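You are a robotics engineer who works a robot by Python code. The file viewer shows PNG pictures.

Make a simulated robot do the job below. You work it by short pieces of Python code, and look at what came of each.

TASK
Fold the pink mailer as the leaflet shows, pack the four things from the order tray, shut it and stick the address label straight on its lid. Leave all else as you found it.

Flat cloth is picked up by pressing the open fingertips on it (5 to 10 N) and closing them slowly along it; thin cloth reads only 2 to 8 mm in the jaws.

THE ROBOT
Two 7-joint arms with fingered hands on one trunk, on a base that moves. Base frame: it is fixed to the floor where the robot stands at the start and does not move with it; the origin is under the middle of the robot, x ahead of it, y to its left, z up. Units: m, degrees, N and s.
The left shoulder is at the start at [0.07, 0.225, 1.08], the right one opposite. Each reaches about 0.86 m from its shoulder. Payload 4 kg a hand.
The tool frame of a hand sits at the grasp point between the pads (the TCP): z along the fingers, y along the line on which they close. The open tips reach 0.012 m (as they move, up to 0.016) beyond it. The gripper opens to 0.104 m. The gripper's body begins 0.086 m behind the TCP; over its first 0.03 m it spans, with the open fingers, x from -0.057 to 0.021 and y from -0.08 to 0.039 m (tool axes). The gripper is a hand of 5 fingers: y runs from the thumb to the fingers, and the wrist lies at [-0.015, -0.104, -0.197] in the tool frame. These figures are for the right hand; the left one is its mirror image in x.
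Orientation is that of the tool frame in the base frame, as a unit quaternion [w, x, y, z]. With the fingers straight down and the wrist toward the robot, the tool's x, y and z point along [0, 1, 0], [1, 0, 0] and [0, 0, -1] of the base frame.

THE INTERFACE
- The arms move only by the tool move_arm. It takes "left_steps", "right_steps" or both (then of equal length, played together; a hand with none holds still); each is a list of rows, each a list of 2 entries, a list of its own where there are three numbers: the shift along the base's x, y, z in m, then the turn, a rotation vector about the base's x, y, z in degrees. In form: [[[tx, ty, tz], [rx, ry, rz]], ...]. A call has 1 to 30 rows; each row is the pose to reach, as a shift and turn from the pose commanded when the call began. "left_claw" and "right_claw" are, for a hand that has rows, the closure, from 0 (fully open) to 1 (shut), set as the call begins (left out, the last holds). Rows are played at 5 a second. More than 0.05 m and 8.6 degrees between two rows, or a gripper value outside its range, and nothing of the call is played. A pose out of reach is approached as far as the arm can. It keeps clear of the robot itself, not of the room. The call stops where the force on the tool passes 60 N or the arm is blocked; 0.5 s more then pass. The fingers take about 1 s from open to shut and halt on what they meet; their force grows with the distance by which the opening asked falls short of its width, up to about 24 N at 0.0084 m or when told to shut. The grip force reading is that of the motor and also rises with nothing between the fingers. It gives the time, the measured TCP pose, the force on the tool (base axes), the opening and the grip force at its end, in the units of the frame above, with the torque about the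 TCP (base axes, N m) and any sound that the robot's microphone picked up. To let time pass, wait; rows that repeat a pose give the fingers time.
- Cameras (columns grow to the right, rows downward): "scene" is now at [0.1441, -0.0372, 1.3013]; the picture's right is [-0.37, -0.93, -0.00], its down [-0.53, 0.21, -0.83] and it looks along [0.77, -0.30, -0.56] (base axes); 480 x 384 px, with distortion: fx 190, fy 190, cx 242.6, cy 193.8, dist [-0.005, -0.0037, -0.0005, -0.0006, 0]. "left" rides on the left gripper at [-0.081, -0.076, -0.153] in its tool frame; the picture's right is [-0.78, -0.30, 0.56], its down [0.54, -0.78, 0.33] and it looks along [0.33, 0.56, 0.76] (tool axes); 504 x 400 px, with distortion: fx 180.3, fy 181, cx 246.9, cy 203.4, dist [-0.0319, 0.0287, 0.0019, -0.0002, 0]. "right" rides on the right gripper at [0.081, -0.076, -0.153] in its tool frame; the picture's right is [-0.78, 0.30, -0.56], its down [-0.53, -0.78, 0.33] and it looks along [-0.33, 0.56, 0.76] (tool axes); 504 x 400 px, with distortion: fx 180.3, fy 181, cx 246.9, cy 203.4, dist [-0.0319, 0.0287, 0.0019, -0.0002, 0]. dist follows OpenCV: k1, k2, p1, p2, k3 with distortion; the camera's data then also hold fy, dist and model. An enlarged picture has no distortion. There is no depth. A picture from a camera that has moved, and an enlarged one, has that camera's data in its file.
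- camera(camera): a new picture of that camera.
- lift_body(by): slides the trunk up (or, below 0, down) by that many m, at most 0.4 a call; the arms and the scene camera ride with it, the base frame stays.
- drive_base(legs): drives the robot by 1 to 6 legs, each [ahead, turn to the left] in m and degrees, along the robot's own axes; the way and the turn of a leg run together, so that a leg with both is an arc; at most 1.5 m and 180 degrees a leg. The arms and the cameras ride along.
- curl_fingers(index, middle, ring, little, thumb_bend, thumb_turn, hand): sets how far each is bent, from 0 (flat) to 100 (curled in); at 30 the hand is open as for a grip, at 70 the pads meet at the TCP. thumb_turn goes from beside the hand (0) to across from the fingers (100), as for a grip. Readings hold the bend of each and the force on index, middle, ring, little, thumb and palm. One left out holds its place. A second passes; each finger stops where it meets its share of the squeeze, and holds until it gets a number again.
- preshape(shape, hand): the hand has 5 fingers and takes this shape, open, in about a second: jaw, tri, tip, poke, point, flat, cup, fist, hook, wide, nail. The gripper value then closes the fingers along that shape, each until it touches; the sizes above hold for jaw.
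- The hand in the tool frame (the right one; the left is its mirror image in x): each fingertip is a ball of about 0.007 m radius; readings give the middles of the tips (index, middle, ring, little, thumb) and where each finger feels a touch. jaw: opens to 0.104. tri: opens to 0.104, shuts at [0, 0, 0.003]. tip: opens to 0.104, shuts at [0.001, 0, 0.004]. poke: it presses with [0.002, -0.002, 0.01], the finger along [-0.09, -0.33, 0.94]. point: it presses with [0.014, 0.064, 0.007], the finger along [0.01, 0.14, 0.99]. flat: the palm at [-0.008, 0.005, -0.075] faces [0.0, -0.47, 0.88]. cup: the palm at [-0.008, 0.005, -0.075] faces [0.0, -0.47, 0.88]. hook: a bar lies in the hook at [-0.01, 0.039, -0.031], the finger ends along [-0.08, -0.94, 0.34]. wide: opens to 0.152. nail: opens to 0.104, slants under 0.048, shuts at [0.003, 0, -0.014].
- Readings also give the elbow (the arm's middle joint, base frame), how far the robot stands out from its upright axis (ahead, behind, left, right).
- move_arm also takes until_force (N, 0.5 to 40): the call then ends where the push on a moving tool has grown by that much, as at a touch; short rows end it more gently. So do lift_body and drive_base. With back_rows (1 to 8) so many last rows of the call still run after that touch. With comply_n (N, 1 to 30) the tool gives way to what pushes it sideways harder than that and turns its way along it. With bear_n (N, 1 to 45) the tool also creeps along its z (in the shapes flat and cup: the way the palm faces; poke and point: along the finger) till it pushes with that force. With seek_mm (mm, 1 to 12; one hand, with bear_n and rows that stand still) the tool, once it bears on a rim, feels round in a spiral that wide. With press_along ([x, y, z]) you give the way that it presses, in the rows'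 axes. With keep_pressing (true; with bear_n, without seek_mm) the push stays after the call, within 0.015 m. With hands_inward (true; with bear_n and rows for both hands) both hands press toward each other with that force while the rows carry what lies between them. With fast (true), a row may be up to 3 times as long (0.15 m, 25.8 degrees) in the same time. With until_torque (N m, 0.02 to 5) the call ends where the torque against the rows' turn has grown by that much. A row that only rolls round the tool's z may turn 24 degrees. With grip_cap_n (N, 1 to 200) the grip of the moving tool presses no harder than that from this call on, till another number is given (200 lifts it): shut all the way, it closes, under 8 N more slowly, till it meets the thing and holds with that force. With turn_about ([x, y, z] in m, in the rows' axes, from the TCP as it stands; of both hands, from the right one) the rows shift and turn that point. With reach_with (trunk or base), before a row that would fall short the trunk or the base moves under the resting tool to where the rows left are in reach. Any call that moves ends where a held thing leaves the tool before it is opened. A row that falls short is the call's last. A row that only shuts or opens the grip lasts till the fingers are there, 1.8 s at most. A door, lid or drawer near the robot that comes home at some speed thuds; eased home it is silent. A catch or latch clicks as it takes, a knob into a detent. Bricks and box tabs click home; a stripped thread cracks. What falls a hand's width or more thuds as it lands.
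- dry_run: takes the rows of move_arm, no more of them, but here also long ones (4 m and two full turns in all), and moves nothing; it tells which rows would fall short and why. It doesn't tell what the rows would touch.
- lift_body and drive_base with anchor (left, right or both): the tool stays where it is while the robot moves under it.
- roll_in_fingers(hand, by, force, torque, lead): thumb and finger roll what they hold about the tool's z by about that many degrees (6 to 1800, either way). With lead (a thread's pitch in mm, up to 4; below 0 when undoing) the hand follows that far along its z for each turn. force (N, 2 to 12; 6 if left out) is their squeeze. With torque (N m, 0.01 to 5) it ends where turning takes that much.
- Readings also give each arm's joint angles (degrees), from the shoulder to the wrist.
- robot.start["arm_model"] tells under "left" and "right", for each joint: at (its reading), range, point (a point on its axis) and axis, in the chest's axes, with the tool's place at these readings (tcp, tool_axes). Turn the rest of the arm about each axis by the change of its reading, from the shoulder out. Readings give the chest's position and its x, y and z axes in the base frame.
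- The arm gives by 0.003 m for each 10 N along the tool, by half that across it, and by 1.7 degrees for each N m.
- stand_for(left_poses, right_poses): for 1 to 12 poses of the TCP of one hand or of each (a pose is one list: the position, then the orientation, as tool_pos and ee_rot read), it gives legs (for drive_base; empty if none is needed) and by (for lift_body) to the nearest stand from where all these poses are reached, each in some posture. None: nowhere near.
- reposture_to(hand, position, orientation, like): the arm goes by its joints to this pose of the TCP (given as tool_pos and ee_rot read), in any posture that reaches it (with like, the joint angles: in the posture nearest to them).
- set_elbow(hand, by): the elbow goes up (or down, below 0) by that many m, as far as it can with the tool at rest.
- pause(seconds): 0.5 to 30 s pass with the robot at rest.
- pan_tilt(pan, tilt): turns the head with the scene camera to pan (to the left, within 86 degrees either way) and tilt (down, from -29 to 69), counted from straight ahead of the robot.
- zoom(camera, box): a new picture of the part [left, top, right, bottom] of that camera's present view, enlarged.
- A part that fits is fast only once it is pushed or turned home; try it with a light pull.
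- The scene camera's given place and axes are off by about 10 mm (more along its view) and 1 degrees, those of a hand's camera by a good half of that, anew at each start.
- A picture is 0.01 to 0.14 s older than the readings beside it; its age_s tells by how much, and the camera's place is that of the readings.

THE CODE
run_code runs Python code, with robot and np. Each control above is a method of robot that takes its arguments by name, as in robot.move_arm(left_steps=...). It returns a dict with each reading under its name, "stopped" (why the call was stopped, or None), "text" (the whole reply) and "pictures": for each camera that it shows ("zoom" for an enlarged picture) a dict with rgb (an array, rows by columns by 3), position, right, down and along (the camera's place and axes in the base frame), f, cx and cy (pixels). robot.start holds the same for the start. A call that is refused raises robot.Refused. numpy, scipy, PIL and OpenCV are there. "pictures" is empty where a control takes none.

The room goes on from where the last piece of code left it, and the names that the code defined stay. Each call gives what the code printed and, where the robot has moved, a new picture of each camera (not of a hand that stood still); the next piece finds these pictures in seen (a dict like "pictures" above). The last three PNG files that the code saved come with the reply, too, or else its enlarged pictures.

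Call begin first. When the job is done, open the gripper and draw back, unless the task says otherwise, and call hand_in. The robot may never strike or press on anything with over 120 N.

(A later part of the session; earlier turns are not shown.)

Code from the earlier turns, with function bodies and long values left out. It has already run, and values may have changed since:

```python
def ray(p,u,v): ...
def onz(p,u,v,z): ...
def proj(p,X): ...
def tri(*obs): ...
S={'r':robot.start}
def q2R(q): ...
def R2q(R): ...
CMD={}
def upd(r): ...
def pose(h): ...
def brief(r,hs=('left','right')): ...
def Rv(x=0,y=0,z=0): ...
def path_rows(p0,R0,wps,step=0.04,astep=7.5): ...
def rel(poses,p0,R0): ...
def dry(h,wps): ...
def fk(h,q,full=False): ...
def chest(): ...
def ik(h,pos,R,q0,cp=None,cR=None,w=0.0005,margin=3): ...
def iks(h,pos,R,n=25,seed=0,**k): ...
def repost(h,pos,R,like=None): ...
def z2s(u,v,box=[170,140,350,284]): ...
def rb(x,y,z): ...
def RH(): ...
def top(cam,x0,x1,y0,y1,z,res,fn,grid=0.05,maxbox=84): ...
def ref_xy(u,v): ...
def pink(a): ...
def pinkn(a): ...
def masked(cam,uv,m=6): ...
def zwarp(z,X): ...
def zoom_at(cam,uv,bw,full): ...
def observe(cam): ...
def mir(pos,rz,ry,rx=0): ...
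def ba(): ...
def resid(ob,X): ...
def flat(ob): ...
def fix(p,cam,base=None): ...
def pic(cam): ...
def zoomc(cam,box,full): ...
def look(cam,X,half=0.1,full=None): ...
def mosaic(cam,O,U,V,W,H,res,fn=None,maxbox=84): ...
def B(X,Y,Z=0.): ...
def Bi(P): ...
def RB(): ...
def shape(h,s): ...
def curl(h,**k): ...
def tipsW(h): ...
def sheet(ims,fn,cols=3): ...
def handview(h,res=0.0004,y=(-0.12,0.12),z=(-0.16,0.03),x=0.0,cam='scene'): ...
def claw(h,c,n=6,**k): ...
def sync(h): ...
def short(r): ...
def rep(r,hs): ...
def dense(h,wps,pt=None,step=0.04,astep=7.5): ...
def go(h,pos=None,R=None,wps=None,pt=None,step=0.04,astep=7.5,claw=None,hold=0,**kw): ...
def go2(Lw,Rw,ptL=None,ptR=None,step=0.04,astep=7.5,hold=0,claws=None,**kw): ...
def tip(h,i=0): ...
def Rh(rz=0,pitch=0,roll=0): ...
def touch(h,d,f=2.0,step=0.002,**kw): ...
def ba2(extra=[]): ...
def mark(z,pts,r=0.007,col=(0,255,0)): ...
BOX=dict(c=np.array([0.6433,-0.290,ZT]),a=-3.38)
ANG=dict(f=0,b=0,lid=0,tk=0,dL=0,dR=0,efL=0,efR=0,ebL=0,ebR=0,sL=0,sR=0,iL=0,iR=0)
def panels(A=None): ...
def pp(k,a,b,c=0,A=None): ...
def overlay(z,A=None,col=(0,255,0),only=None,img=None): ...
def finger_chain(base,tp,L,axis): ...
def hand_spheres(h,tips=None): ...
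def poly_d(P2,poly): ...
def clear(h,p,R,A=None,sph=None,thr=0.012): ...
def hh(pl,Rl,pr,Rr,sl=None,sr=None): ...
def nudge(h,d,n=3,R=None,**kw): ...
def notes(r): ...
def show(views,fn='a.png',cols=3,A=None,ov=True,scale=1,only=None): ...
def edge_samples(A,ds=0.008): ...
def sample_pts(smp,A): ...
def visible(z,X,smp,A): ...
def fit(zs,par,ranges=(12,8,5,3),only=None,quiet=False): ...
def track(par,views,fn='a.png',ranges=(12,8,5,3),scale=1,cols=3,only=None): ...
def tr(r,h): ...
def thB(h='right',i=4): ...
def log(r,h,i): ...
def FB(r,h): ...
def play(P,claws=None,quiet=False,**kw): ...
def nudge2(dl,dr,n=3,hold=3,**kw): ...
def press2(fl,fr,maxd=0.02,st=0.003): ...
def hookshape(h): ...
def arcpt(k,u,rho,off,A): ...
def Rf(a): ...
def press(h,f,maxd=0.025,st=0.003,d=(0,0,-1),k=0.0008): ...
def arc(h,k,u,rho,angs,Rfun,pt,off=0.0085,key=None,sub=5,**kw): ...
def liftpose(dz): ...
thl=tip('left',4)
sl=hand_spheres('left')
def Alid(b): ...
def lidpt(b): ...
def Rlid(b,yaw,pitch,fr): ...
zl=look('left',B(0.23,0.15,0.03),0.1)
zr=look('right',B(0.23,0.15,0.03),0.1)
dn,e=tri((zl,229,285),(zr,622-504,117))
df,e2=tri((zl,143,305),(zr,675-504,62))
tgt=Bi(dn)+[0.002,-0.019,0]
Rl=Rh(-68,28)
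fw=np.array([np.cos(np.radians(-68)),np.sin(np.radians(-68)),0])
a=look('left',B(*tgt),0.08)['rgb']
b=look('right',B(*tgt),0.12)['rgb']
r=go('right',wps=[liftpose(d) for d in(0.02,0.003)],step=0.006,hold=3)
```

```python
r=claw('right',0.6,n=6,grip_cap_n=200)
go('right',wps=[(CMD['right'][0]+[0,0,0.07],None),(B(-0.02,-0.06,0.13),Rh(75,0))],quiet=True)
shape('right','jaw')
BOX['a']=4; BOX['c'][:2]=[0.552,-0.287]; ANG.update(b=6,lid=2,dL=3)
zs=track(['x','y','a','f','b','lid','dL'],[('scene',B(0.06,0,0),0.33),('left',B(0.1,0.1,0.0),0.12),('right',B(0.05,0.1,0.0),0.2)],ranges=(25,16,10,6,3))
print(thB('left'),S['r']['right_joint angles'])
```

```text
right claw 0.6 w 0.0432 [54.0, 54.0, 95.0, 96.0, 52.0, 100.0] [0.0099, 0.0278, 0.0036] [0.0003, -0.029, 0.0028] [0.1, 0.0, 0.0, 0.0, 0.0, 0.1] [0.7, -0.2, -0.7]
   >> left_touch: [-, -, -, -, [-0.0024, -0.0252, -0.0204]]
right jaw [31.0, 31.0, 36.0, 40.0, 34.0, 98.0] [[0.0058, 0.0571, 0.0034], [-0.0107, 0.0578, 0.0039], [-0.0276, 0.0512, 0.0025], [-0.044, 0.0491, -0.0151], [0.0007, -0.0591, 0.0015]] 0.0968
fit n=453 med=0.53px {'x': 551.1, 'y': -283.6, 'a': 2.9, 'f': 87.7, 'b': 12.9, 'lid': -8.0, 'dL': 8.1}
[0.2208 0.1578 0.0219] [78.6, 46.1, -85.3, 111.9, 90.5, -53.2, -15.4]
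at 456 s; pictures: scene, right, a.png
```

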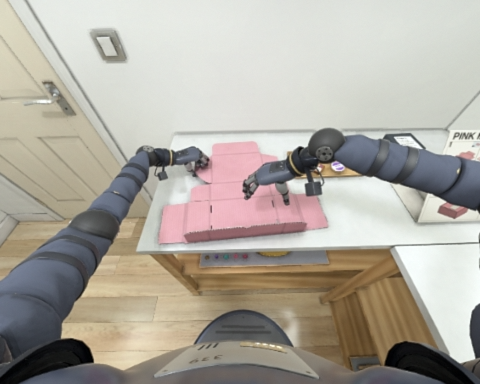

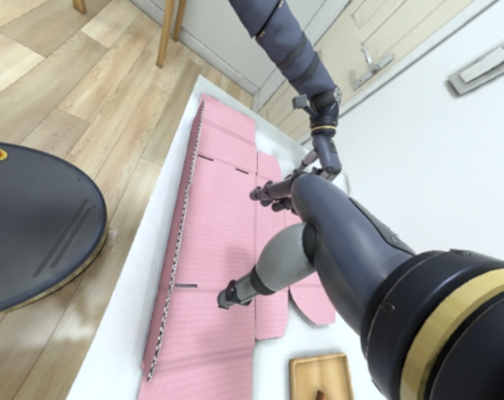

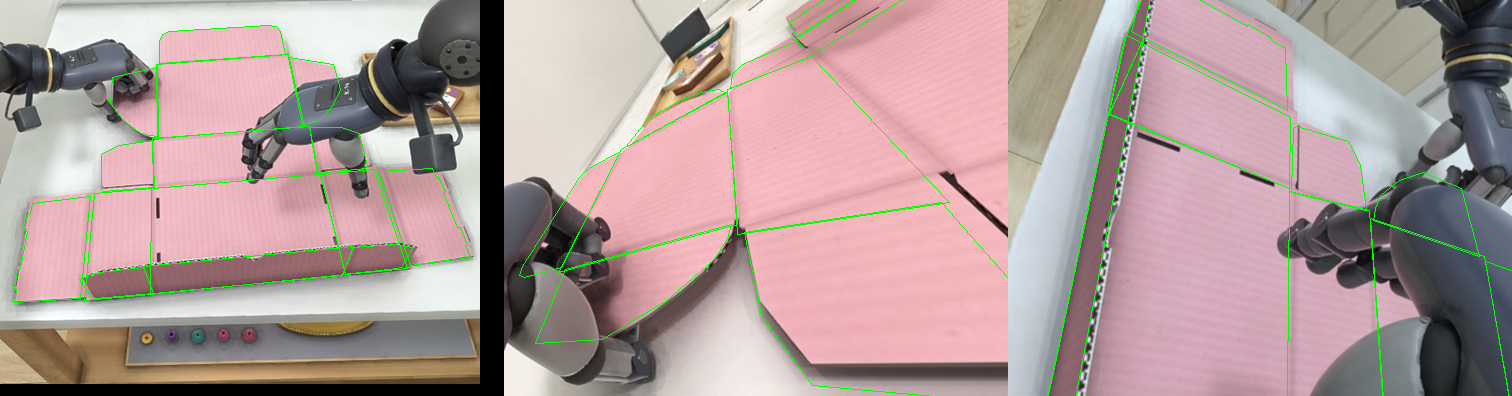

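```python
Rr=Rh(80,3)
go('right',wps=[(B(-0.005,-0.03,0.06),Rr),(B(-0.005,-0.03,0.022),None)],step=0.015,hold=2)
press('right',16)
ANG.update(f=93.4,b=8,lid=0,dL=5)
zs=track(['x','y','a','b','lid','dL'],[('scene',B(0.06,0,0),0.33),('left',B(0.1,0.1,0.0),0.12),('right',B(0.02,0.12,0.0),0.2)],ranges=(16,10,6,3))
o,u,v,n,_=panels()['dL']; t=thB('left')-o; print('thumb in flap',t@u,t@v,t@n)
```

```text
t460 | r tcpB [-0.0048 -0.0308  0.0234] idxB [-0.0003  0.0265  0.023 ] F [-0.3  0.   0. ] ff [0.1, 0.1, 0.0, 0.1, 0.0, 0.0] w 0.0967 
   >> left_touch: [-, -, -, -, [-0.0012, -0.0254, -0.0216]]
t467 | r tcpB [-0.0048 -0.0297  0.0139] idxB [-0.0005  0.0276  0.0123] F [-1.4  0.9 18.5] ff [0.0, 3.7, 0.1, 0.0, 14.5, 0.0] w 0.0951 
   >> left_touch: [-, -, -, -, [-0.0022, -0.0249, -0.0198]]
   >> right_touch: [-, [-0.0083, 0.063, 0.0116], -, -, [0.0037, -0.0667, 0.006]]
fit n=487 med=0.52px {'x': 550.4, 'y': -287.0, 'a': 3.2, 'b': 9.0, 'lid': -0.4, 'dL': 7.0}
thumb in flap 0.0659201472073773 0.05214485799610872 -0.007118724598336385
at 469 s; pictures: scene, right, a.png
```

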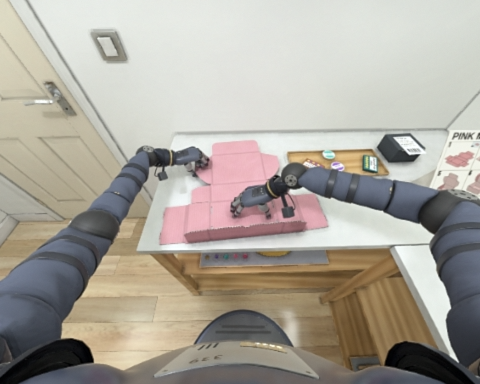

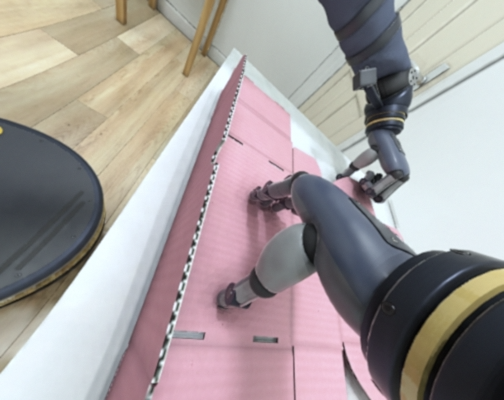

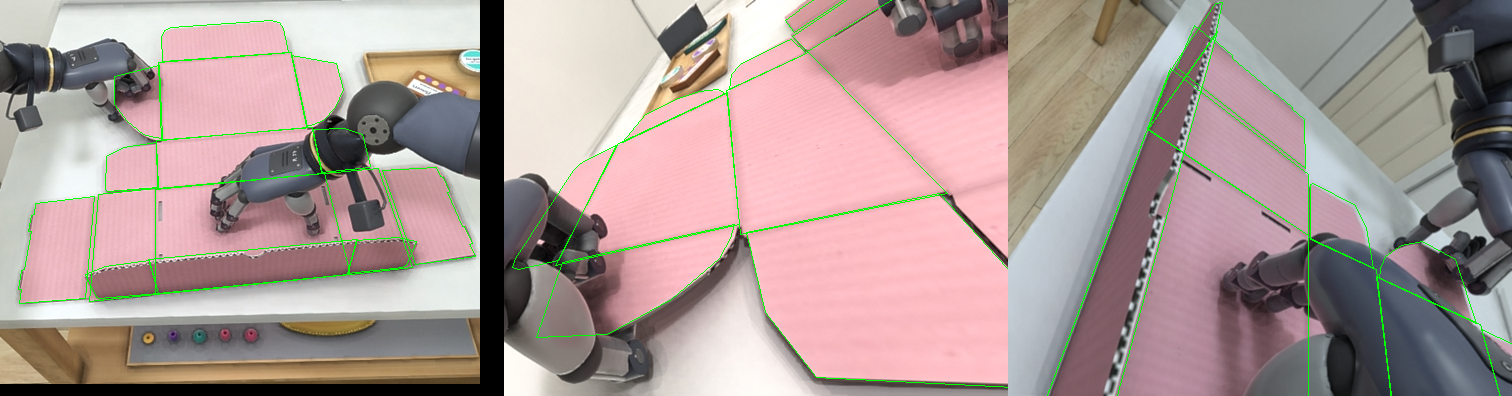

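```python
r=go('right',CMD['right'][0],Rh(80,0.5),hold=3)
def Alid(b): return {'b':b,'lid':np.interp(b,[9,40,120],[0,13,11]),'dL':np.interp(b,[9,40,120],[7,22,19])}
def lidpt(b): return pp('dL',0.067,0.053,-0.0075,Alid(b))
def RL(b): return Rlid(b,np.interp(b,[9,40,80],[-72,-85,-100]),np.interp(b,[9,25],[29,35]),np.interp(b,[9,25],[0.3,0.8]))
sr=hand_spheres('right')
for b in (9,20,40,60,80,90,100):
    R=RL(b);p=lidpt(b)-R.apply(thl); print(b,clear('left',p,R,Alid(b),sl,0.012),hh(p,R,*pose('right'),sl,sr),{k:v for k,v in clear('right',*pose('right'),Alid(b),sr,0.015).items() if k not in('table','base')})
dry('left',[(lidpt(b)-RL(b).apply(thl),RL(b)) for b in (20,40,60,80,90)])
```

```text
t472 | r tcpB [-0.0037 -0.0262  0.0141] idxB [0.0003 0.0311 0.0122] F [-2.4 -1.9 16.9] ff [0.1, 10.6, 0.0, 0.1, 6.3, 0.1] w 0.0921 
   >> left_touch: [-, -, -, -, [-0.0032, -0.025, -0.0204]]
   >> right_touch: [-, [-0.0069, 0.0609, 0.0106], -, -, [0.0005, -0.0633, 0.0085]]
9 {'dL': (-1, 'th2-')} (190, 'idx0', 'lit2') {}
20 {'dL': (-1, 'th2-')} (181, 'idx0', 'lit2') {}
40 {'dL': (-1, 'th2-')} (151, 'idx0', 'rng0') {}
60 {'dL': (-1, 'th2-')} (131, 'mid0', 'palm') {}
80 {'dL': (-1, 'th2-')} (113, 'mid0', 'mid0') {}
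90 {'dL': (-1, 'th2-')} (106, 'mid0', 'mid0') {}
100 {'dL': (-1, 'th2-')} (102, 'mid0', 'mid0') {'b': (10, 'lit0+'), 'lid': (-14, 'cuff+'), 'dR': (-19, 'cuff+'), 'tk': (-6, 'cuff+')}
every row is in reach
left fingertips at the last pose, as now bent (base frame): [[0.547, -0.121, 0.964], [0.558, -0.13, 0.976], [0.555, -0.126, 0.993], [0.552, -0.123, 1.006], [0.596, -0.124, 0.96]]
at 473 s; pictures: scene
```

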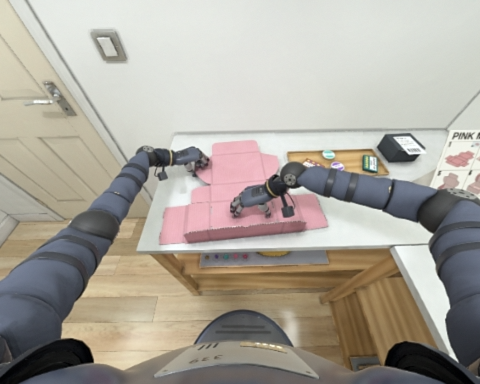

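```python
def lidgo(b0,b1):
    r=go('left',wps=[(lidpt(b),RL(b)) for b in np.linspace(b0,b1,max(2,int(abs(b1-b0)/3))+1)[1:]],pt=thl,hold=3,quiet=True)
    ANG.update(Alid(b1)); print(b1,FB(r,'left').round(1),r['left_finger forces'],r.get('left_touch'),FB(r,'right').round(1)); return r
lidgo(9,25); lidgo(25,45)
def lidtrack():
    zs=track(['x','y','a','b','lid','dL'],[('scene',B(0.06,0,0.05),0.33),('left',pp('dL',0.04,0.02),0.12),('right',B(0.1,0.12,0.05),0.2)],ranges=(16,10,6,3))
    o,u,v,n,_=panels()['dL']; t=thB('left')-o; print('thumb in flap',t@u,t@v,t@n)
lidtrack()
```

```text
25 [ 1.4 -0.5 -1.2] [0.1, 0.0, 0.0, 0.1, 1.9, 0.0] [None, None, None, None, [-0.0015, -0.0241, -0.018]] [-1.  -2.7 17.6]
45 [ 2.   0.3 -0.9] [0.0, 0.0, 0.1, 0.0, 2.1, 0.1] [None, None, None, None, [-0.002, -0.0239, -0.0183]] [-1.3 -2.  17.8]
fit n=435 med=0.59px {'x': 550.2, 'y': -286.5, 'a': 3.1, 'b': 47.1, 'lid': 5.9, 'dL': 25.6}
thumb in flap 0.06489640066059876 0.0549724876877177 -0.008464536729207967
at 481 s; pictures: scene, left, a.png
```

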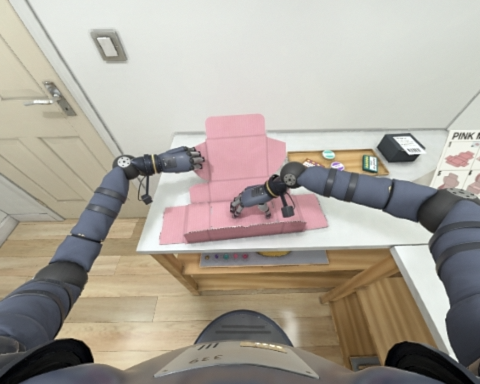

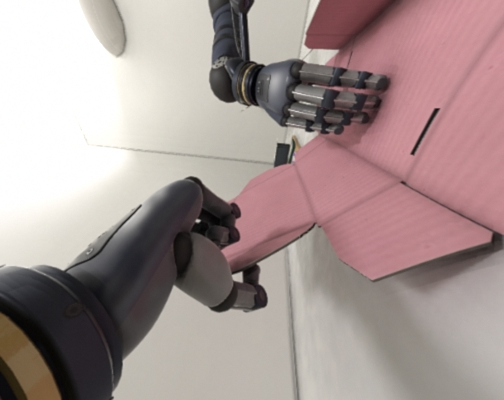

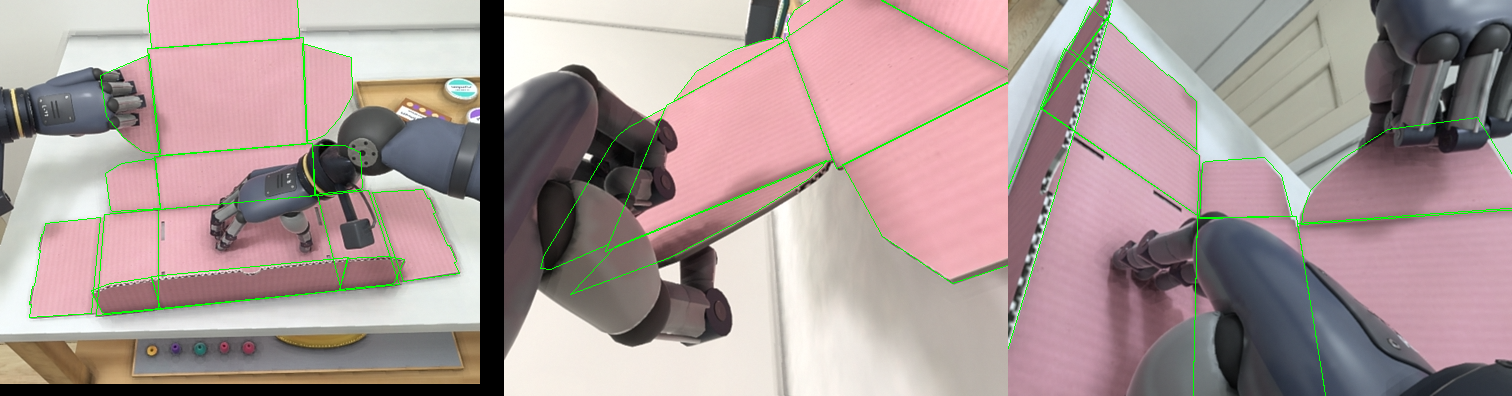

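```python
def Alid(b): return {'b':b,'lid':6.5,'dL':25}
def lidpt(b): return pp('dL',0.067,0.053,-0.008,Alid(b))
lidgo(47,68); lidgo(68,90); lidtrack()
```

```text
68 [ 1.8 -0.  -0.8] [0.1, 0.0, 0.1, 0.0, 1.6, 0.0] [None, None, None, None, [-0.0018, -0.023, -0.0175]] [-1.1 -2.3 16.8]
90 [ 1.4  0.2 -0.3] [0.0, 0.1, 0.0, 0.0, 1.3, 0.1] [None, None, None, None, [-0.0026, -0.0229, -0.0169]] [-1.1 -1.5 16.9]
fit n=407 med=0.69px {'x': 550.0, 'y': -286.7, 'a': 3.4, 'b': 86.3, 'lid': 7.9, 'dL': 32.4}
thumb in flap 0.06758543727037158 0.05545240964648292 -0.010133794505759564
at 490 s; pictures: scene, left, a.png
```

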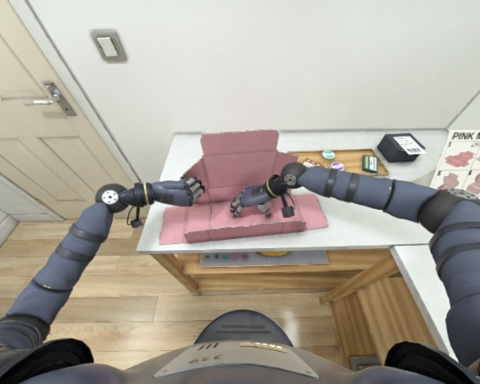

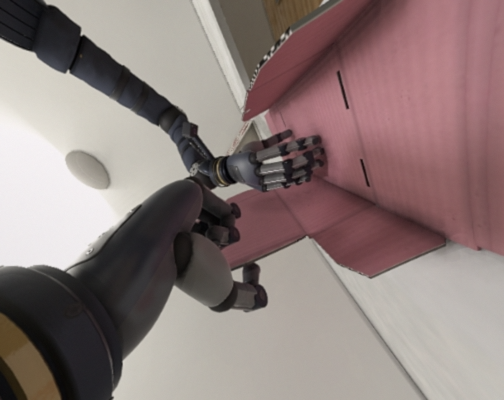

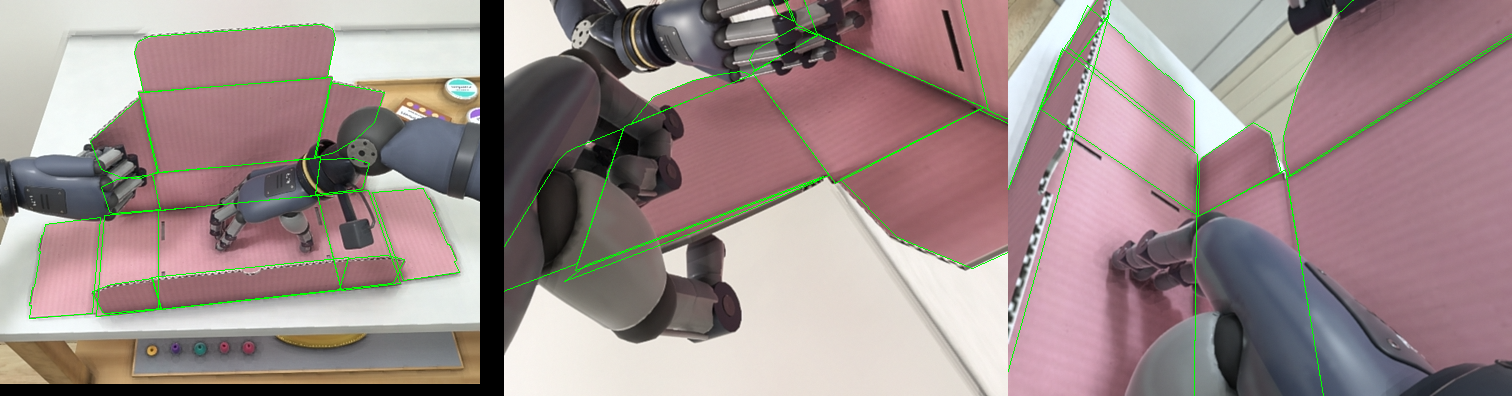

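```python
def Alid(b): return {'b':b,'lid':np.interp(b,[55,85],[0,7]),'dL':np.interp(b,[55,85],[12,31])}
lidgo(86,70); lidgo(70,56); lidtrack()
FLAT={'right':[[0.012,0.0945,-0.023],[-0.011,0.105,-0.019],[-0.0327,0.096,-0.022],[-0.055,0.074,-0.034],[0.044,0.055,-0.047]]}
FLAT['left']=[[-a,b,c] for a,b,c in FLAT['right']]
sf=hand_spheres('right',FLAT['right']); tm=np.array(FLAT['right'][1])
Aend={'b':122,'lid':8,'dL':33}
res=[]
for yaw in (50,60,70,80,90,100):
  for pitch in (-10,0,10,18):
    for roll in (-20,0,20):
      for X in (-0.03,-0.015,0,0.015):
        for Y in (-0.02,-0.06):
            R=Rh(yaw,pitch,roll); p=B(X,Y,0.0085)-R.apply(tm); cl=clear('right',p,R,Aend,sf,0.04)
            lo=[cl.pop(k,(99,''))for k in('table','base')]
            if lo[0][0]<0: continue
            k=min(cl,key=lambda k:cl[k][0]); res.append((cl[k][0],yaw,pitch,roll,X,Y,k,cl[k][1]))
res.sort(key=lambda x:-x[0]); print(*res[:8],sep='\n')
```

```text
70 [0.5 0.3 0.2] [0.0, 0.0, 0.1, 0.0, 0.4, 0.0] [None, None, None, None, [-0.0037, -0.0231, -0.018]] [-0.3 -1.4 16.7]
56 [ 0.1  0.2 -0.3] [0.1, 0.1, 0.0, 0.0, 0.0, 0.0] None [-0.6 -2.2 16.8]
fit n=466 med=0.57px {'x': 549.7, 'y': -286.8, 'a': 3.1, 'b': 57.0, 'lid': 0.3, 'dL': 17.6}
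thumb in flap 0.06390008708413117 0.05165683228014804 -0.01611478733630084
(6, 70, 10, 0, 0.015, -0.06, 'efR', 'th0+')
(6, 70, 18, 0, 0.015, -0.06, 'efR', 'th0+')
(4, 80, 10, 0, 0, -0.06, 'f', 'th2+')
(4, 80, 18, 0, 0, -0.02, 'f', 'th2+')
(4, 80, 18, 0, 0, -0.06, 'f', 'th2+')
(3, 70, 10, 0, 0.015, -0.02, 'efR', 'palm+')
(1, 80, 10, 0, 0, -0.02, 'dR', 'cuff+')
(1, 80, 18, 0, 0.015, -0.02, 'ebR', 'palm+')
at 498 s; pictures: scene, left, a.png
```

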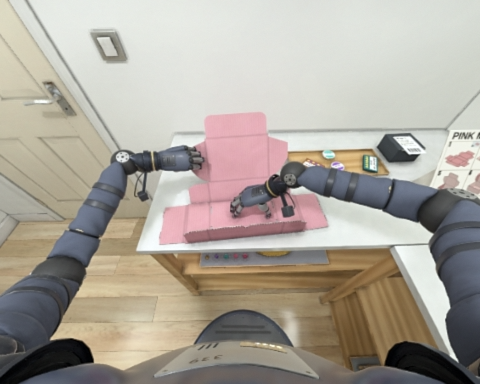

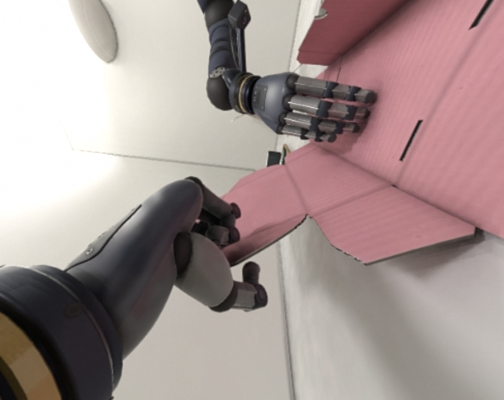

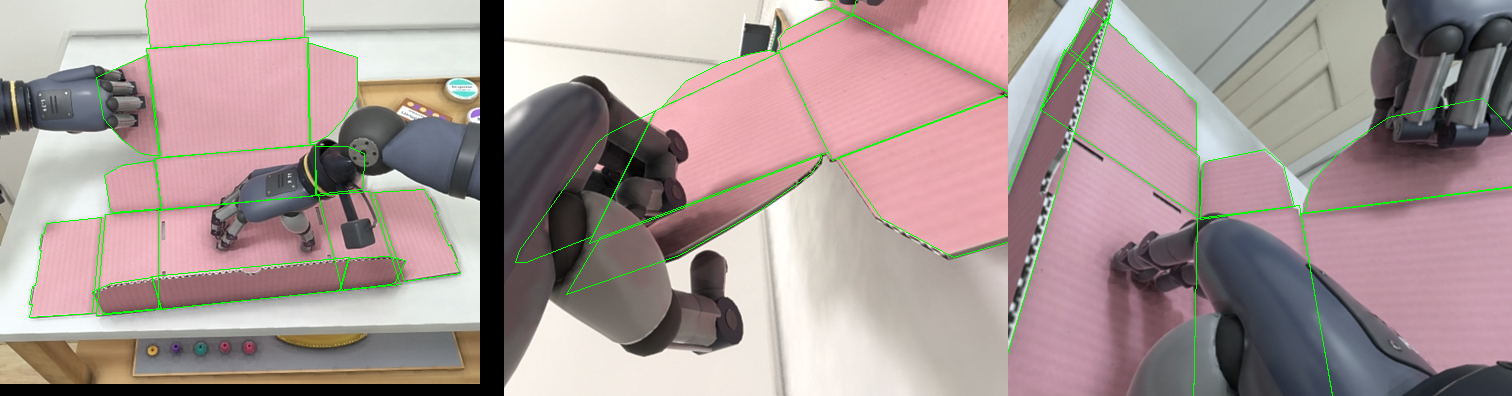

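```python
go('right',CMD['right'][0]+[0,0,0.11],quiet=True)
shape('right','flat'); tm=tip('right',1); sf=hand_spheres('right')
Rr=Rh(78,14); pr=B(0.004,-0.055,0.0085)-Rr.apply(tm)
print(clear('right',pr,Rr,Aend,sf,0.02)); dry('right',[(pr+[0,0,0.1],Rr),(pr,Rr)])
r=go('right',wps=[(pr+[0,0,0.1],Rr),(pr+[0,0,0.012],Rr)],step=0.025,hold=2); print(r['right_elbow'],r['right_joint angles'])
press('right',15)
lidtrack()
```

```text
right flat [3.0, 4.0, 3.0, 4.0, 34.0, 19.0] [[0.0114, 0.0924, -0.019], [-0.0092, 0.1021, -0.015], [-0.0319, 0.0943, -0.0199], [-0.0527, 0.0713, -0.0324], [0.048, 0.0519, -0.0438]] 0.0
{'table': (1, 'mid2'), 'base': (0, 'mid2+'), 'f': (4, 'th2+'), 'efR': (7, 'th1+'), 'b': (8, 'lit0+'), 'ebR': (7, 'palm+'), 'lid': (18, 'lit0+'), 'dR': (12, 'palm+'), 'sR': (19, 'lit2+')}
every row is in reach
right fingertips at the last pose, as now bent (base frame): [[0.536, -0.35, 0.828], [0.558, -0.342, 0.826], [0.579, -0.355, 0.829], [0.596, -0.382, 0.836], [0.492, -0.388, 0.843]]
t505 | r tcpB [-0.0249 -0.1456 -0.0182] idxB [-0.0179 -0.0587  0.023 ] F [-0.1 -0.   0.1] ff [0.0, 0.1, 0.0, 0.0, 0.0, 0.0] w 0.0000 
[0.2807, -0.7468, 1.0692] [51.0, 53.5, -77.3, 93.5, 116.4, -43.4, -72.5]
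t515 | r tcpB [-0.0238 -0.1444 -0.0412] idxB [-0.0185 -0.0575  0.0105] F [-0.6 -1.4 11.9] ff [3.1, 8.2, 1.1, 0.0, 0.0, 0.0] w 0.0000 
   >> right_touch: [[0.0116, 0.0953, -0.0204], [-0.0118, 0.1054, -0.0158], [-0.0335, 0.0971, -0.0186], -, -]
fit n=537 med=0.56px {'x': 549.7, 'y': -286.5, 'a': 3.2, 'b': 57.2, 'lid': -0.0, 'dL': 20.4}
thumb in flap 0.0641133665645276 0.04948635253267972 -0.0191309433835553
at 515 s; pictures: scene, right, a.png
```

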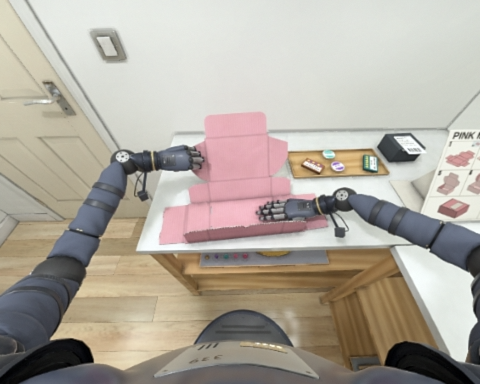

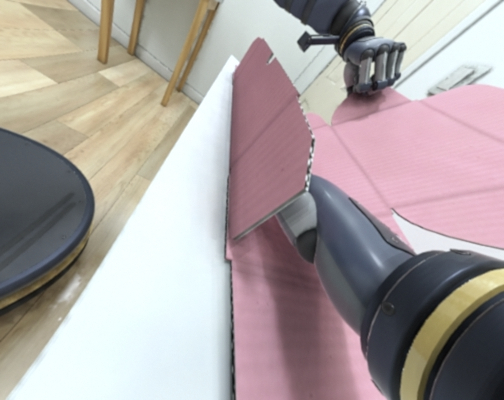

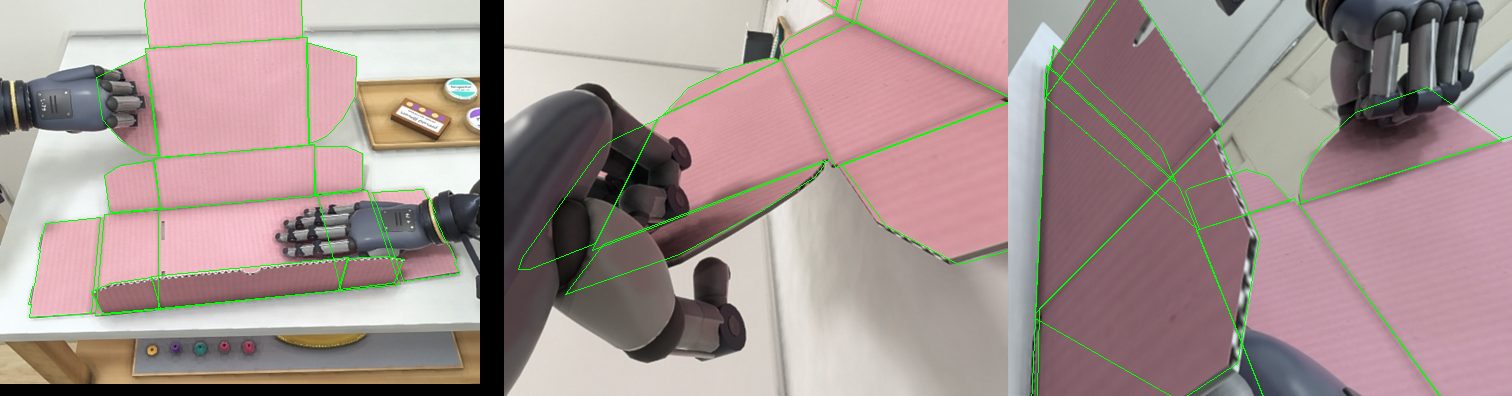

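```python
def Alid(b): return {'b':b,'lid':np.interp(b,[57,85],[0,7.5]),'dL':np.interp(b,[57,85,120],[14,32,34])}
C,r_,nm=sl; m=np.array([not n.startswith('th2') for n in nm]); sl2=(C[m],r_[m],[n for n,k in zip(nm,m) if k])
for b in (100,120):
    best=[]
    for yaw in (-100,-110,-120):
      for pitch in (30,40,50):
        for fr in (0.6,0.7,0.8,0.9):
            R=Rlid(b,yaw,pitch,fr); p=lidpt(b)-R.apply(thl); cl=clear('left',p,R,Alid(b),sl2,0.05)
            k=min(cl,key=lambda k:cl[k][0]); best.append((cl[k][0],yaw,pitch,fr,k,cl[k][1],cl.get('table')))
    best.sort(key=lambda x:-x[0]); print(b,*best[:5],sep='\n  ')
```

```text
100
  (13, -110, 40, 0.9, 'dL', 'idx1+', None)
  (12, -100, 40, 0.9, 'dL', 'rng1+', (39, 'cam'))
  (12, -120, 30, 0.8, 'dL', 'th1-', None)
  (12, -120, 40, 0.9, 'dL', 'idx1+', None)
  (11, -110, 30, 0.8, 'dL', 'th1-', None)
120
  (4, -120, 30, 0.7, 'efL', 'idx0-', None)
  (3, -110, 30, 0.7, 'dL', 'lit2+', (45, 'cam'))
  (2, -120, 50, 0.8, 'efL', 'idx0+', None)
  (1, -100, 40, 0.8, 'efL', 'idx0-', (5, 'cam'))
  (1, -110, 50, 0.8, 'dL', 'lit2+', (43, 'cam'))
at 515 s; pictures: none, as the robot has not moved
```

```python
def RL(b): return Rlid(b,np.interp(b,[9,40,80,100],[-72,-85,-100,-118]),np.interp(b,[9,25,80,100],[29,35,35,32]),np.interp(b,[9,25,85,120],[0.3,0.8,0.8,0.7]))
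dry('left',[(lidpt(b)-RL(b).apply(thl),RL(b)) for b in (70,90,105,120)])
press('right',15)
lidgo(57,90); lidgo(90,112); lidtrack()
```

```text
every row is in reach
left fingertips at the last pose, as now bent (base frame): [[0.471, -0.13, 0.925], [0.481, -0.142, 0.935], [0.476, -0.144, 0.952], [0.471, -0.145, 0.964], [0.521, -0.131, 0.927]]
t516 | r tcpB [-0.0239 -0.1435 -0.0404] idxB [-0.0183 -0.0576  0.0104] F [-0.1 -0.8 14.2] ff [2.8, 8.3, 1.1, 0.0, 0.1, 0.0] w 0.0000 
   >> right_touch: [[0.012, 0.095, -0.0186], [-0.01, 0.1043, -0.0162], [-0.0322, 0.0961, -0.0177], -, -]
90 [1.  0.3 0.2] [0.1, 0.0, 0.0, 0.1, 1.5, 0.0] [None, None, None, None, [-0.0024, -0.0233, -0.0169]] [-0.3 -0.4 13.1]
112 [1.1 0.4 0.4] [0.0, 0.0, 0.0, 0.1, 1.2, 0.0] [None, None, None, None, [-0.0016, -0.0238, -0.0157]] [ 0.1 -0.2 12.7]
fit n=516 med=0.55px {'x': 550.0, 'y': -287.0, 'a': 3.3, 'b': 114.9, 'lid': 4.0, 'dL': 30.3}
thumb in flap 0.06370865913656759 0.05159463091548905 -0.00904691004434618
at 523 s; pictures: scene, left, a.png
```

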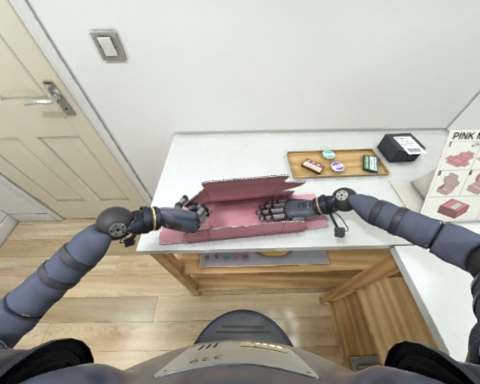

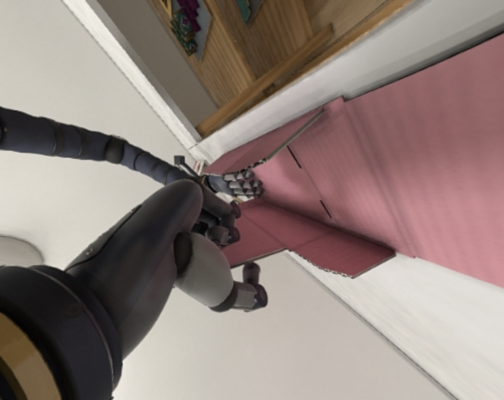

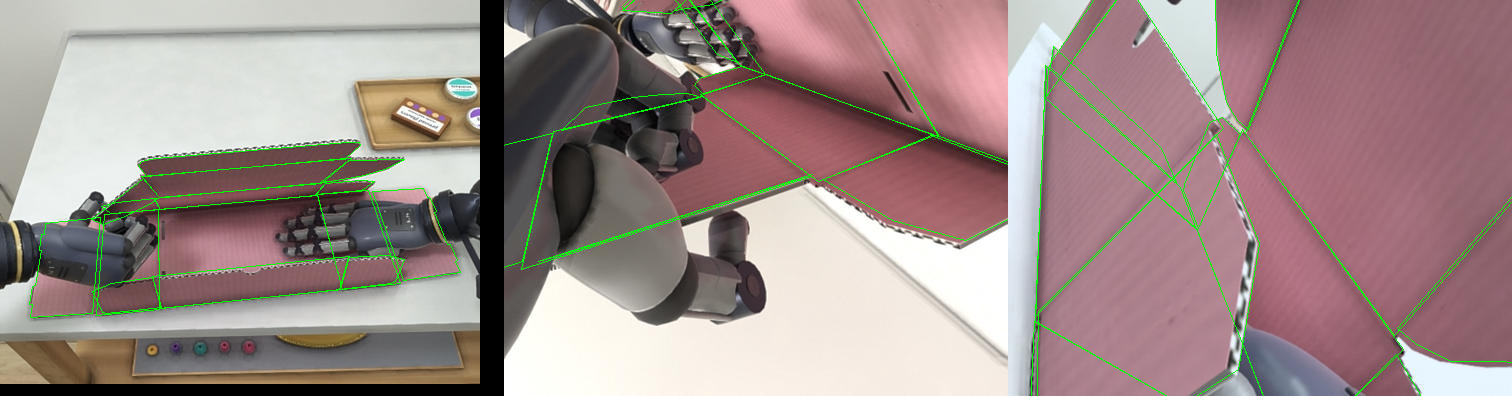

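```python
def Alid(b): return {'b':b,'lid':np.interp(b,[85,110],[0,7.5]),'dL':np.interp(b,[85,110],[14,33])}
lidgo(112,95); lidgo(95,83); ANG.update(b=86,dL=20); lidtrack()
```

```text
95 [0.6 0.2 0. ] [0.1, 0.1, 0.0, 0.0, 0.7, 0.0] [None, None, None, None, [-0.0023, -0.0235, -0.0185]] [-0.2 -0.5 13.5]
83 [ 0.6 -0.1  0.2] [0.0, 0.0, 0.1, 0.1, 0.2, 0.1] None [-0.4 -0.1 13.2]
fit n=535 med=0.57px {'x': 550.2, 'y': -286.4, 'a': 3.3, 'b': 81.0, 'lid': 0.7, 'dL': 21.0}
thumb in flap 0.06438459566732573 0.05346141420313726 -0.00940104879677019
at 527 s; pictures: scene, right, left, a.png
```

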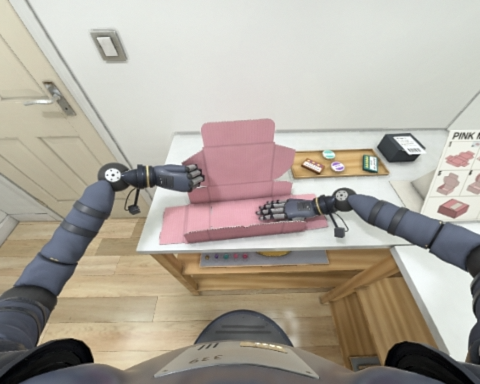

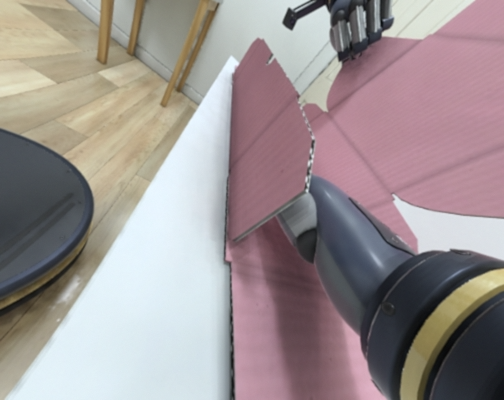

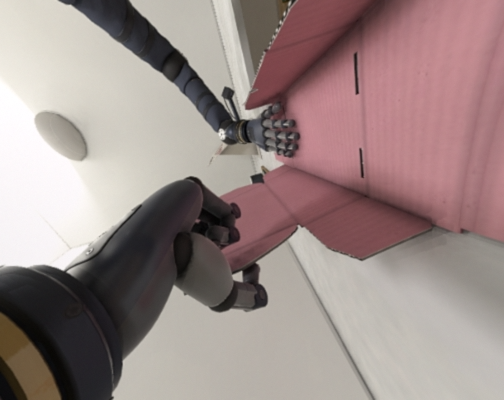

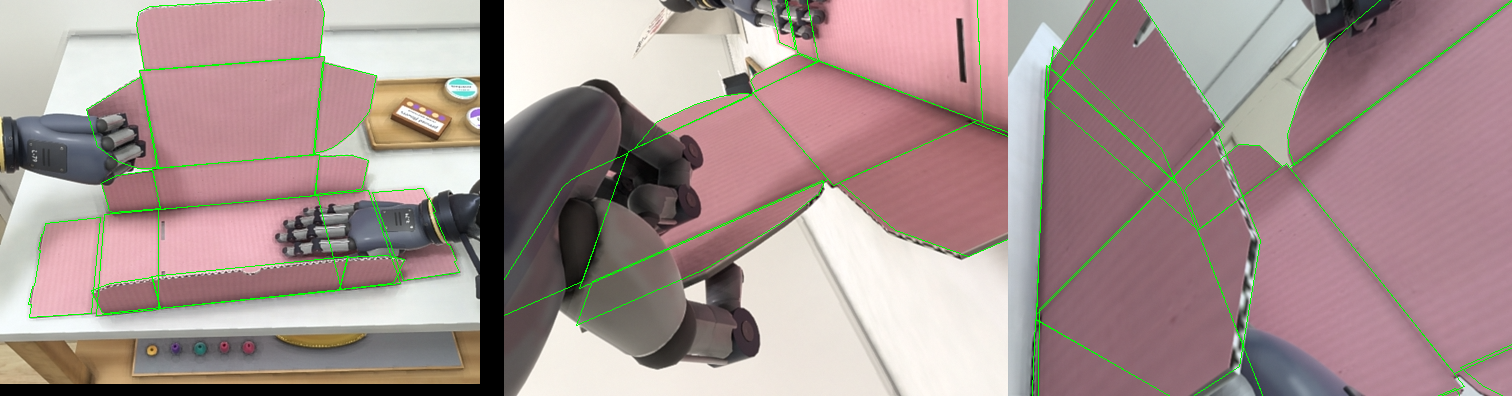

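```python
def Alid(b): return {'b':b,'lid':np.interp(b,[85,110],[0,7.5]),'dL':np.interp(b,[85,110],[17,33])}
lidgo(83,108); lidgo(108,119.5); upd(robot.pause(seconds=1))
zs=track(['b','lid','dL'],[('scene',B(0.06,0,0.05),0.33),('right',B(0.05,0.1,0.08),0.2)],ranges=(10,6,3),fn=None)
lidgo(119,100); lidgo(100,88); ANG.update(b=88,dL=21,lid=0); lidtrack()
```

```text
108 [0.8 0.9 0.2] [0.0, 0.1, 0.0, 0.1, 1.1, 0.0] [None, None, None, None, [-0.0032, -0.0224, -0.0176]] [-0.2 -0.2 13.9]
119.5 [1.2 0.5 0.3] [0.0, 0.0, 0.1, 0.1, 1.4, 0.0] [None, None, None, None, [-0.0042, -0.023, -0.0155]] [-0.3 -0.5 12.9]
fit n=358 med=0.50px {'b': 125.5, 'lid': 1.1, 'dL': 25.7}
100 [ 0.5 -0.1  0.5] [0.1, 0.1, 0.1, 0.0, 0.4, 0.0] [None, None, None, None, [-0.0034, -0.0217, -0.0188]] [-0.1  0.  13.5]
88 [-0.3  0.2  0.1] [0.1, 0.1, 0.0, 0.1, 0.0, 0.0] None [-0.2 -0.1 13.6]
fit n=547 med=0.53px {'x': 550.3, 'y': -286.3, 'a': 3.3, 'b': 90.8, 'lid': 1.7, 'dL': 19.6}
thumb in flap 0.06554468309692305 0.048865743690078484 -0.017060186657592694
at 536 s; pictures: scene, right, left, a.png
```

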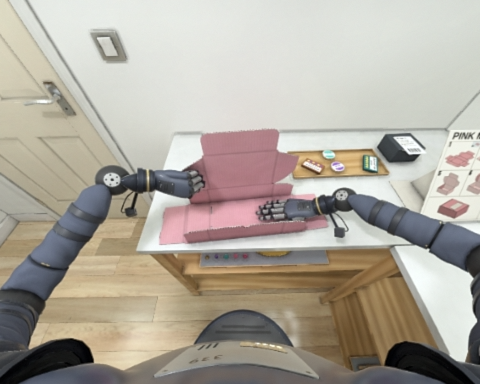

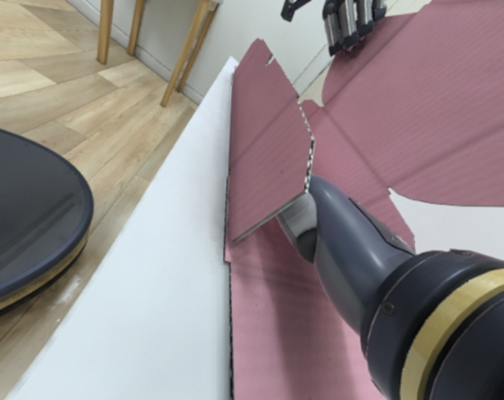

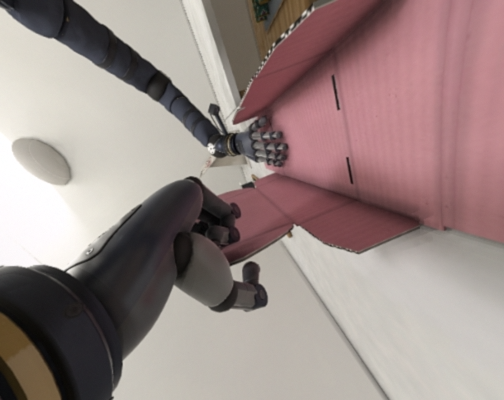

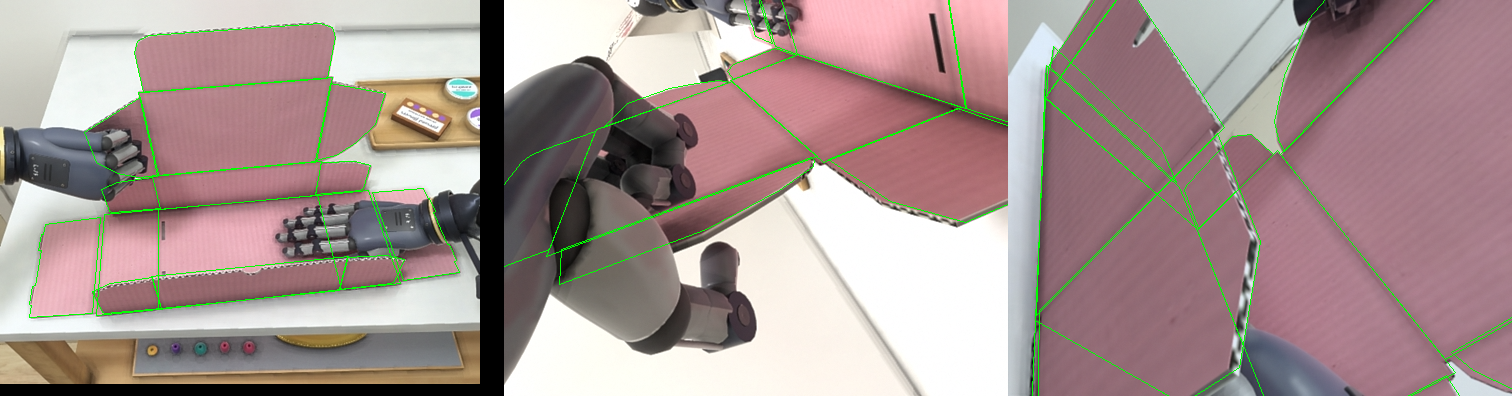

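```python
p,R=CMD['left']
go('left',wps=[(p+RB().apply([-0.012,0.05,0]),None),(B(0.03,0.27,0.12),Rh(-90,25))],step=0.02,quiet=True)
def stick(h):
    shape(h,'point'); curl(h,index=0); 
stick('left')
til=tip('left'); sl=hand_spheres('left')
def wo(sph,pref):
    C,r_,nm=sph; m=np.array([not n.startswith(pref) for n in nm]); m[np.array([n==pref for n in nm]).nonzero()[0][:1]]=True; return (C[m],r_[m],[n for n,k in zip(nm,m) if k])
def search(h,items,cands,pt,sph,top=4,other=True,skip=()):
    """items: list of (A,pos); cands: list of tuples for Rh"""
    oh='left' if h=='right' else 'right'; so=hand_spheres(oh); res=[]
    for c in cands:
        R=Rh(*c); worst=(99,)
        for i,(A,pos) in enumerate(items):
            p=pos-R.apply(pt); cl=clear(h,p,R,A,sph,0.05)
            for k in skip: cl.pop(k,None)
            if other:
                d=hh(p,R,*pose(oh),sph,so) if h=='left' else hh(*pose(oh),p,R,so,sph); cl['hand']=(d[0]-15,d[1]+d[2])
            if cl:
                k=min(cl,key=lambda k:cl[k][0])
                if cl[k][0]<worst[0]: worst=(cl[k][0],i,k,cl[k][1])
        res.append((worst[0],c,worst[1:]))
    res.sort(key=lambda x:-x[0]); print(*res[:top],sep='\n'); return res
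import itertools
for k in('ebL','efL'):
    items=[({k:a},pp(k,0.042,0.06,-0.0078,{k:a})) for a in(0,30,60,90,120)]
    print(k); search('left',items,list(itertools.product((-65,-80,-90,-100,-115),(10,20,30),(0,))),til,wo(sl,'idx2'))
```

```text
left point [26.0, 98.0, 96.0, 95.0, 100.0, 58.0] [[-0.0144, 0.0668, -0.0007], [0.0103, -0.0069, -0.0551], [0.0249, -0.0113, -0.0568], [0.0382, -0.0107, -0.0594], [-0.0189, 0.0347, -0.0266]] 0.0
left [2.0, 100.0, 100.0, 99.0, 100.0, 86.0] [[-0.0117, 0.0944, -0.0231], [0.0102, -0.0073, -0.0576], [0.0247, -0.0096, -0.0626], [0.0371, -0.0102, -0.0665], [-0.0193, 0.0322, -0.0271]] [0.1, 0.0, 0.1, 0.0, 0.1, 0.0]
ebL
(4, (-115, 20, 0), (0, 'ebL', 'idx1-'))
(3, (-115, 10, 0), (0, 'ebL', 'idx1-'))
(1, (-100, 10, 0), (0, 'ebL', 'idx1-'))
(1, (-100, 20, 0), (0, 'ebL', 'idx1-'))
efL
(5, (-65, 20, 0), (0, 'efL', 'idx1-'))
(4, (-65, 10, 0), (0, 'efL', 'idx1-'))
(2, (-80, 20, 0), (0, 'efL', 'idx1-'))
(1, (-80, 10, 0), (0, 'efL', 'idx1-'))
at 541 s; pictures: scene, left
```

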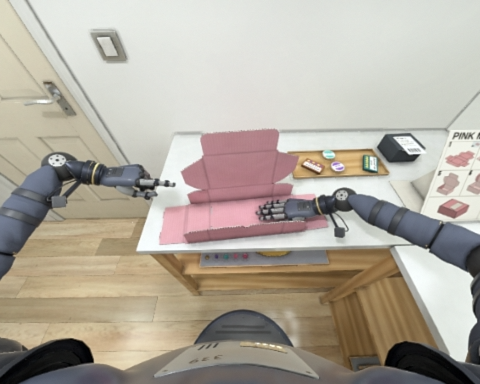

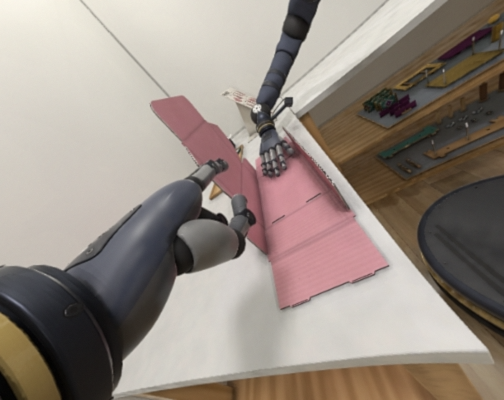

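```python
def eartrack(h,par,fn='a.png'):
    s=1 if h=='left' else -1
    return track(['x','y','a','f','b','lid']+par,[('scene',B(0.0,0,0.05),0.3),(h,B(0,s*0.12,0.04),0.12),('right' if h=='left' else 'left',B(0,s*0.12,0.04),0.16)],ranges=(20,12,8,5,3),fn=fn)
def foldear(h,k,R,pt,amax,a0=None,rel=78):
    s=1 if h=='left' else -1
    a0=ANG[k]-14 if a0 is None else a0
    P=lambda a,v=0.06: pp(k,0.042,v,-0.0078,{k:a})
    go(h,wps=[(P(a0)+RB().apply([0,s*0.035,0.0]),R),(P(a0),None)],pt=pt,step=0.02,quiet=True)
    ANG[k]=a0
    r=arc(h,k,0.042,0.06,[a for a in(20,45,80) if a>a0+10]+[amax],lambda a:R,pt,off=0.0078,sub=7)
    r=arc(h,k,0.042,0.06,[rel],lambda a:R,pt,off=0.0078,sub=10)
    go(h,P(rel)+RB().apply([0,s*0.03,0.0]),pt=pt,step=0.02,quiet=True); ANG[k]=amax-28
Rl=Rh(-100,20)
dry('left',[(pp('ebL',0.042,0.06,-0.0078,{'ebL':a})-Rl.apply(til),Rl) for a in(-14,60,120)])
go('left',B(0.09,0.225,0.1),Rl,pt=til,quiet=True)
foldear('left','ebL',Rl,til,115)
zs=eartrack('left',['ebL'])
```

```text
every row is in reach
left fingertips at the last pose, as now bent (base frame): [[0.566, -0.194, 0.862], [0.601, -0.09, 0.86], [0.616, -0.087, 0.863], [0.628, -0.087, 0.866], [0.566, -0.133, 0.844]]
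20 Fn 0.8 Fv 0.3 ff [0.9, 0.0, 0.0, 0.0, 0.0, 0.0] | other [-0.2  0.1 13.5] 
45 Fn 1.5 Fv -0.1 ff [0.8, 0.1, 0.1, 0.0, 0.1, 0.1] | other [-0.5 -0.6 13.1] 
80 Fn 0.7 Fv -0.1 ff [0.8, 0.0, 0.1, 0.0, 0.0, 0.1] | other [-0.7 -0.5 13.9] 
115 Fn 0.2 Fv -0.1 ff [0.6, 0.1, 0.0, 0.0, 0.0, 0.1] | other [-0.2 -0.7 13.4] 
78 Fn -0.1 Fv -0.0 ff [0.0, 0.1, 0.1, 0.0, 0.0, 0.0] | other [-0.2 -0.5 13.2] 
fit n=620 med=0.86px {'x': 550.0, 'y': -286.6, 'a': 3.4, 'f': 91.9, 'b': 86.4, 'lid': -0.5, 'ebL': 81.0}
at 555 s; pictures: scene, left, a.png
```

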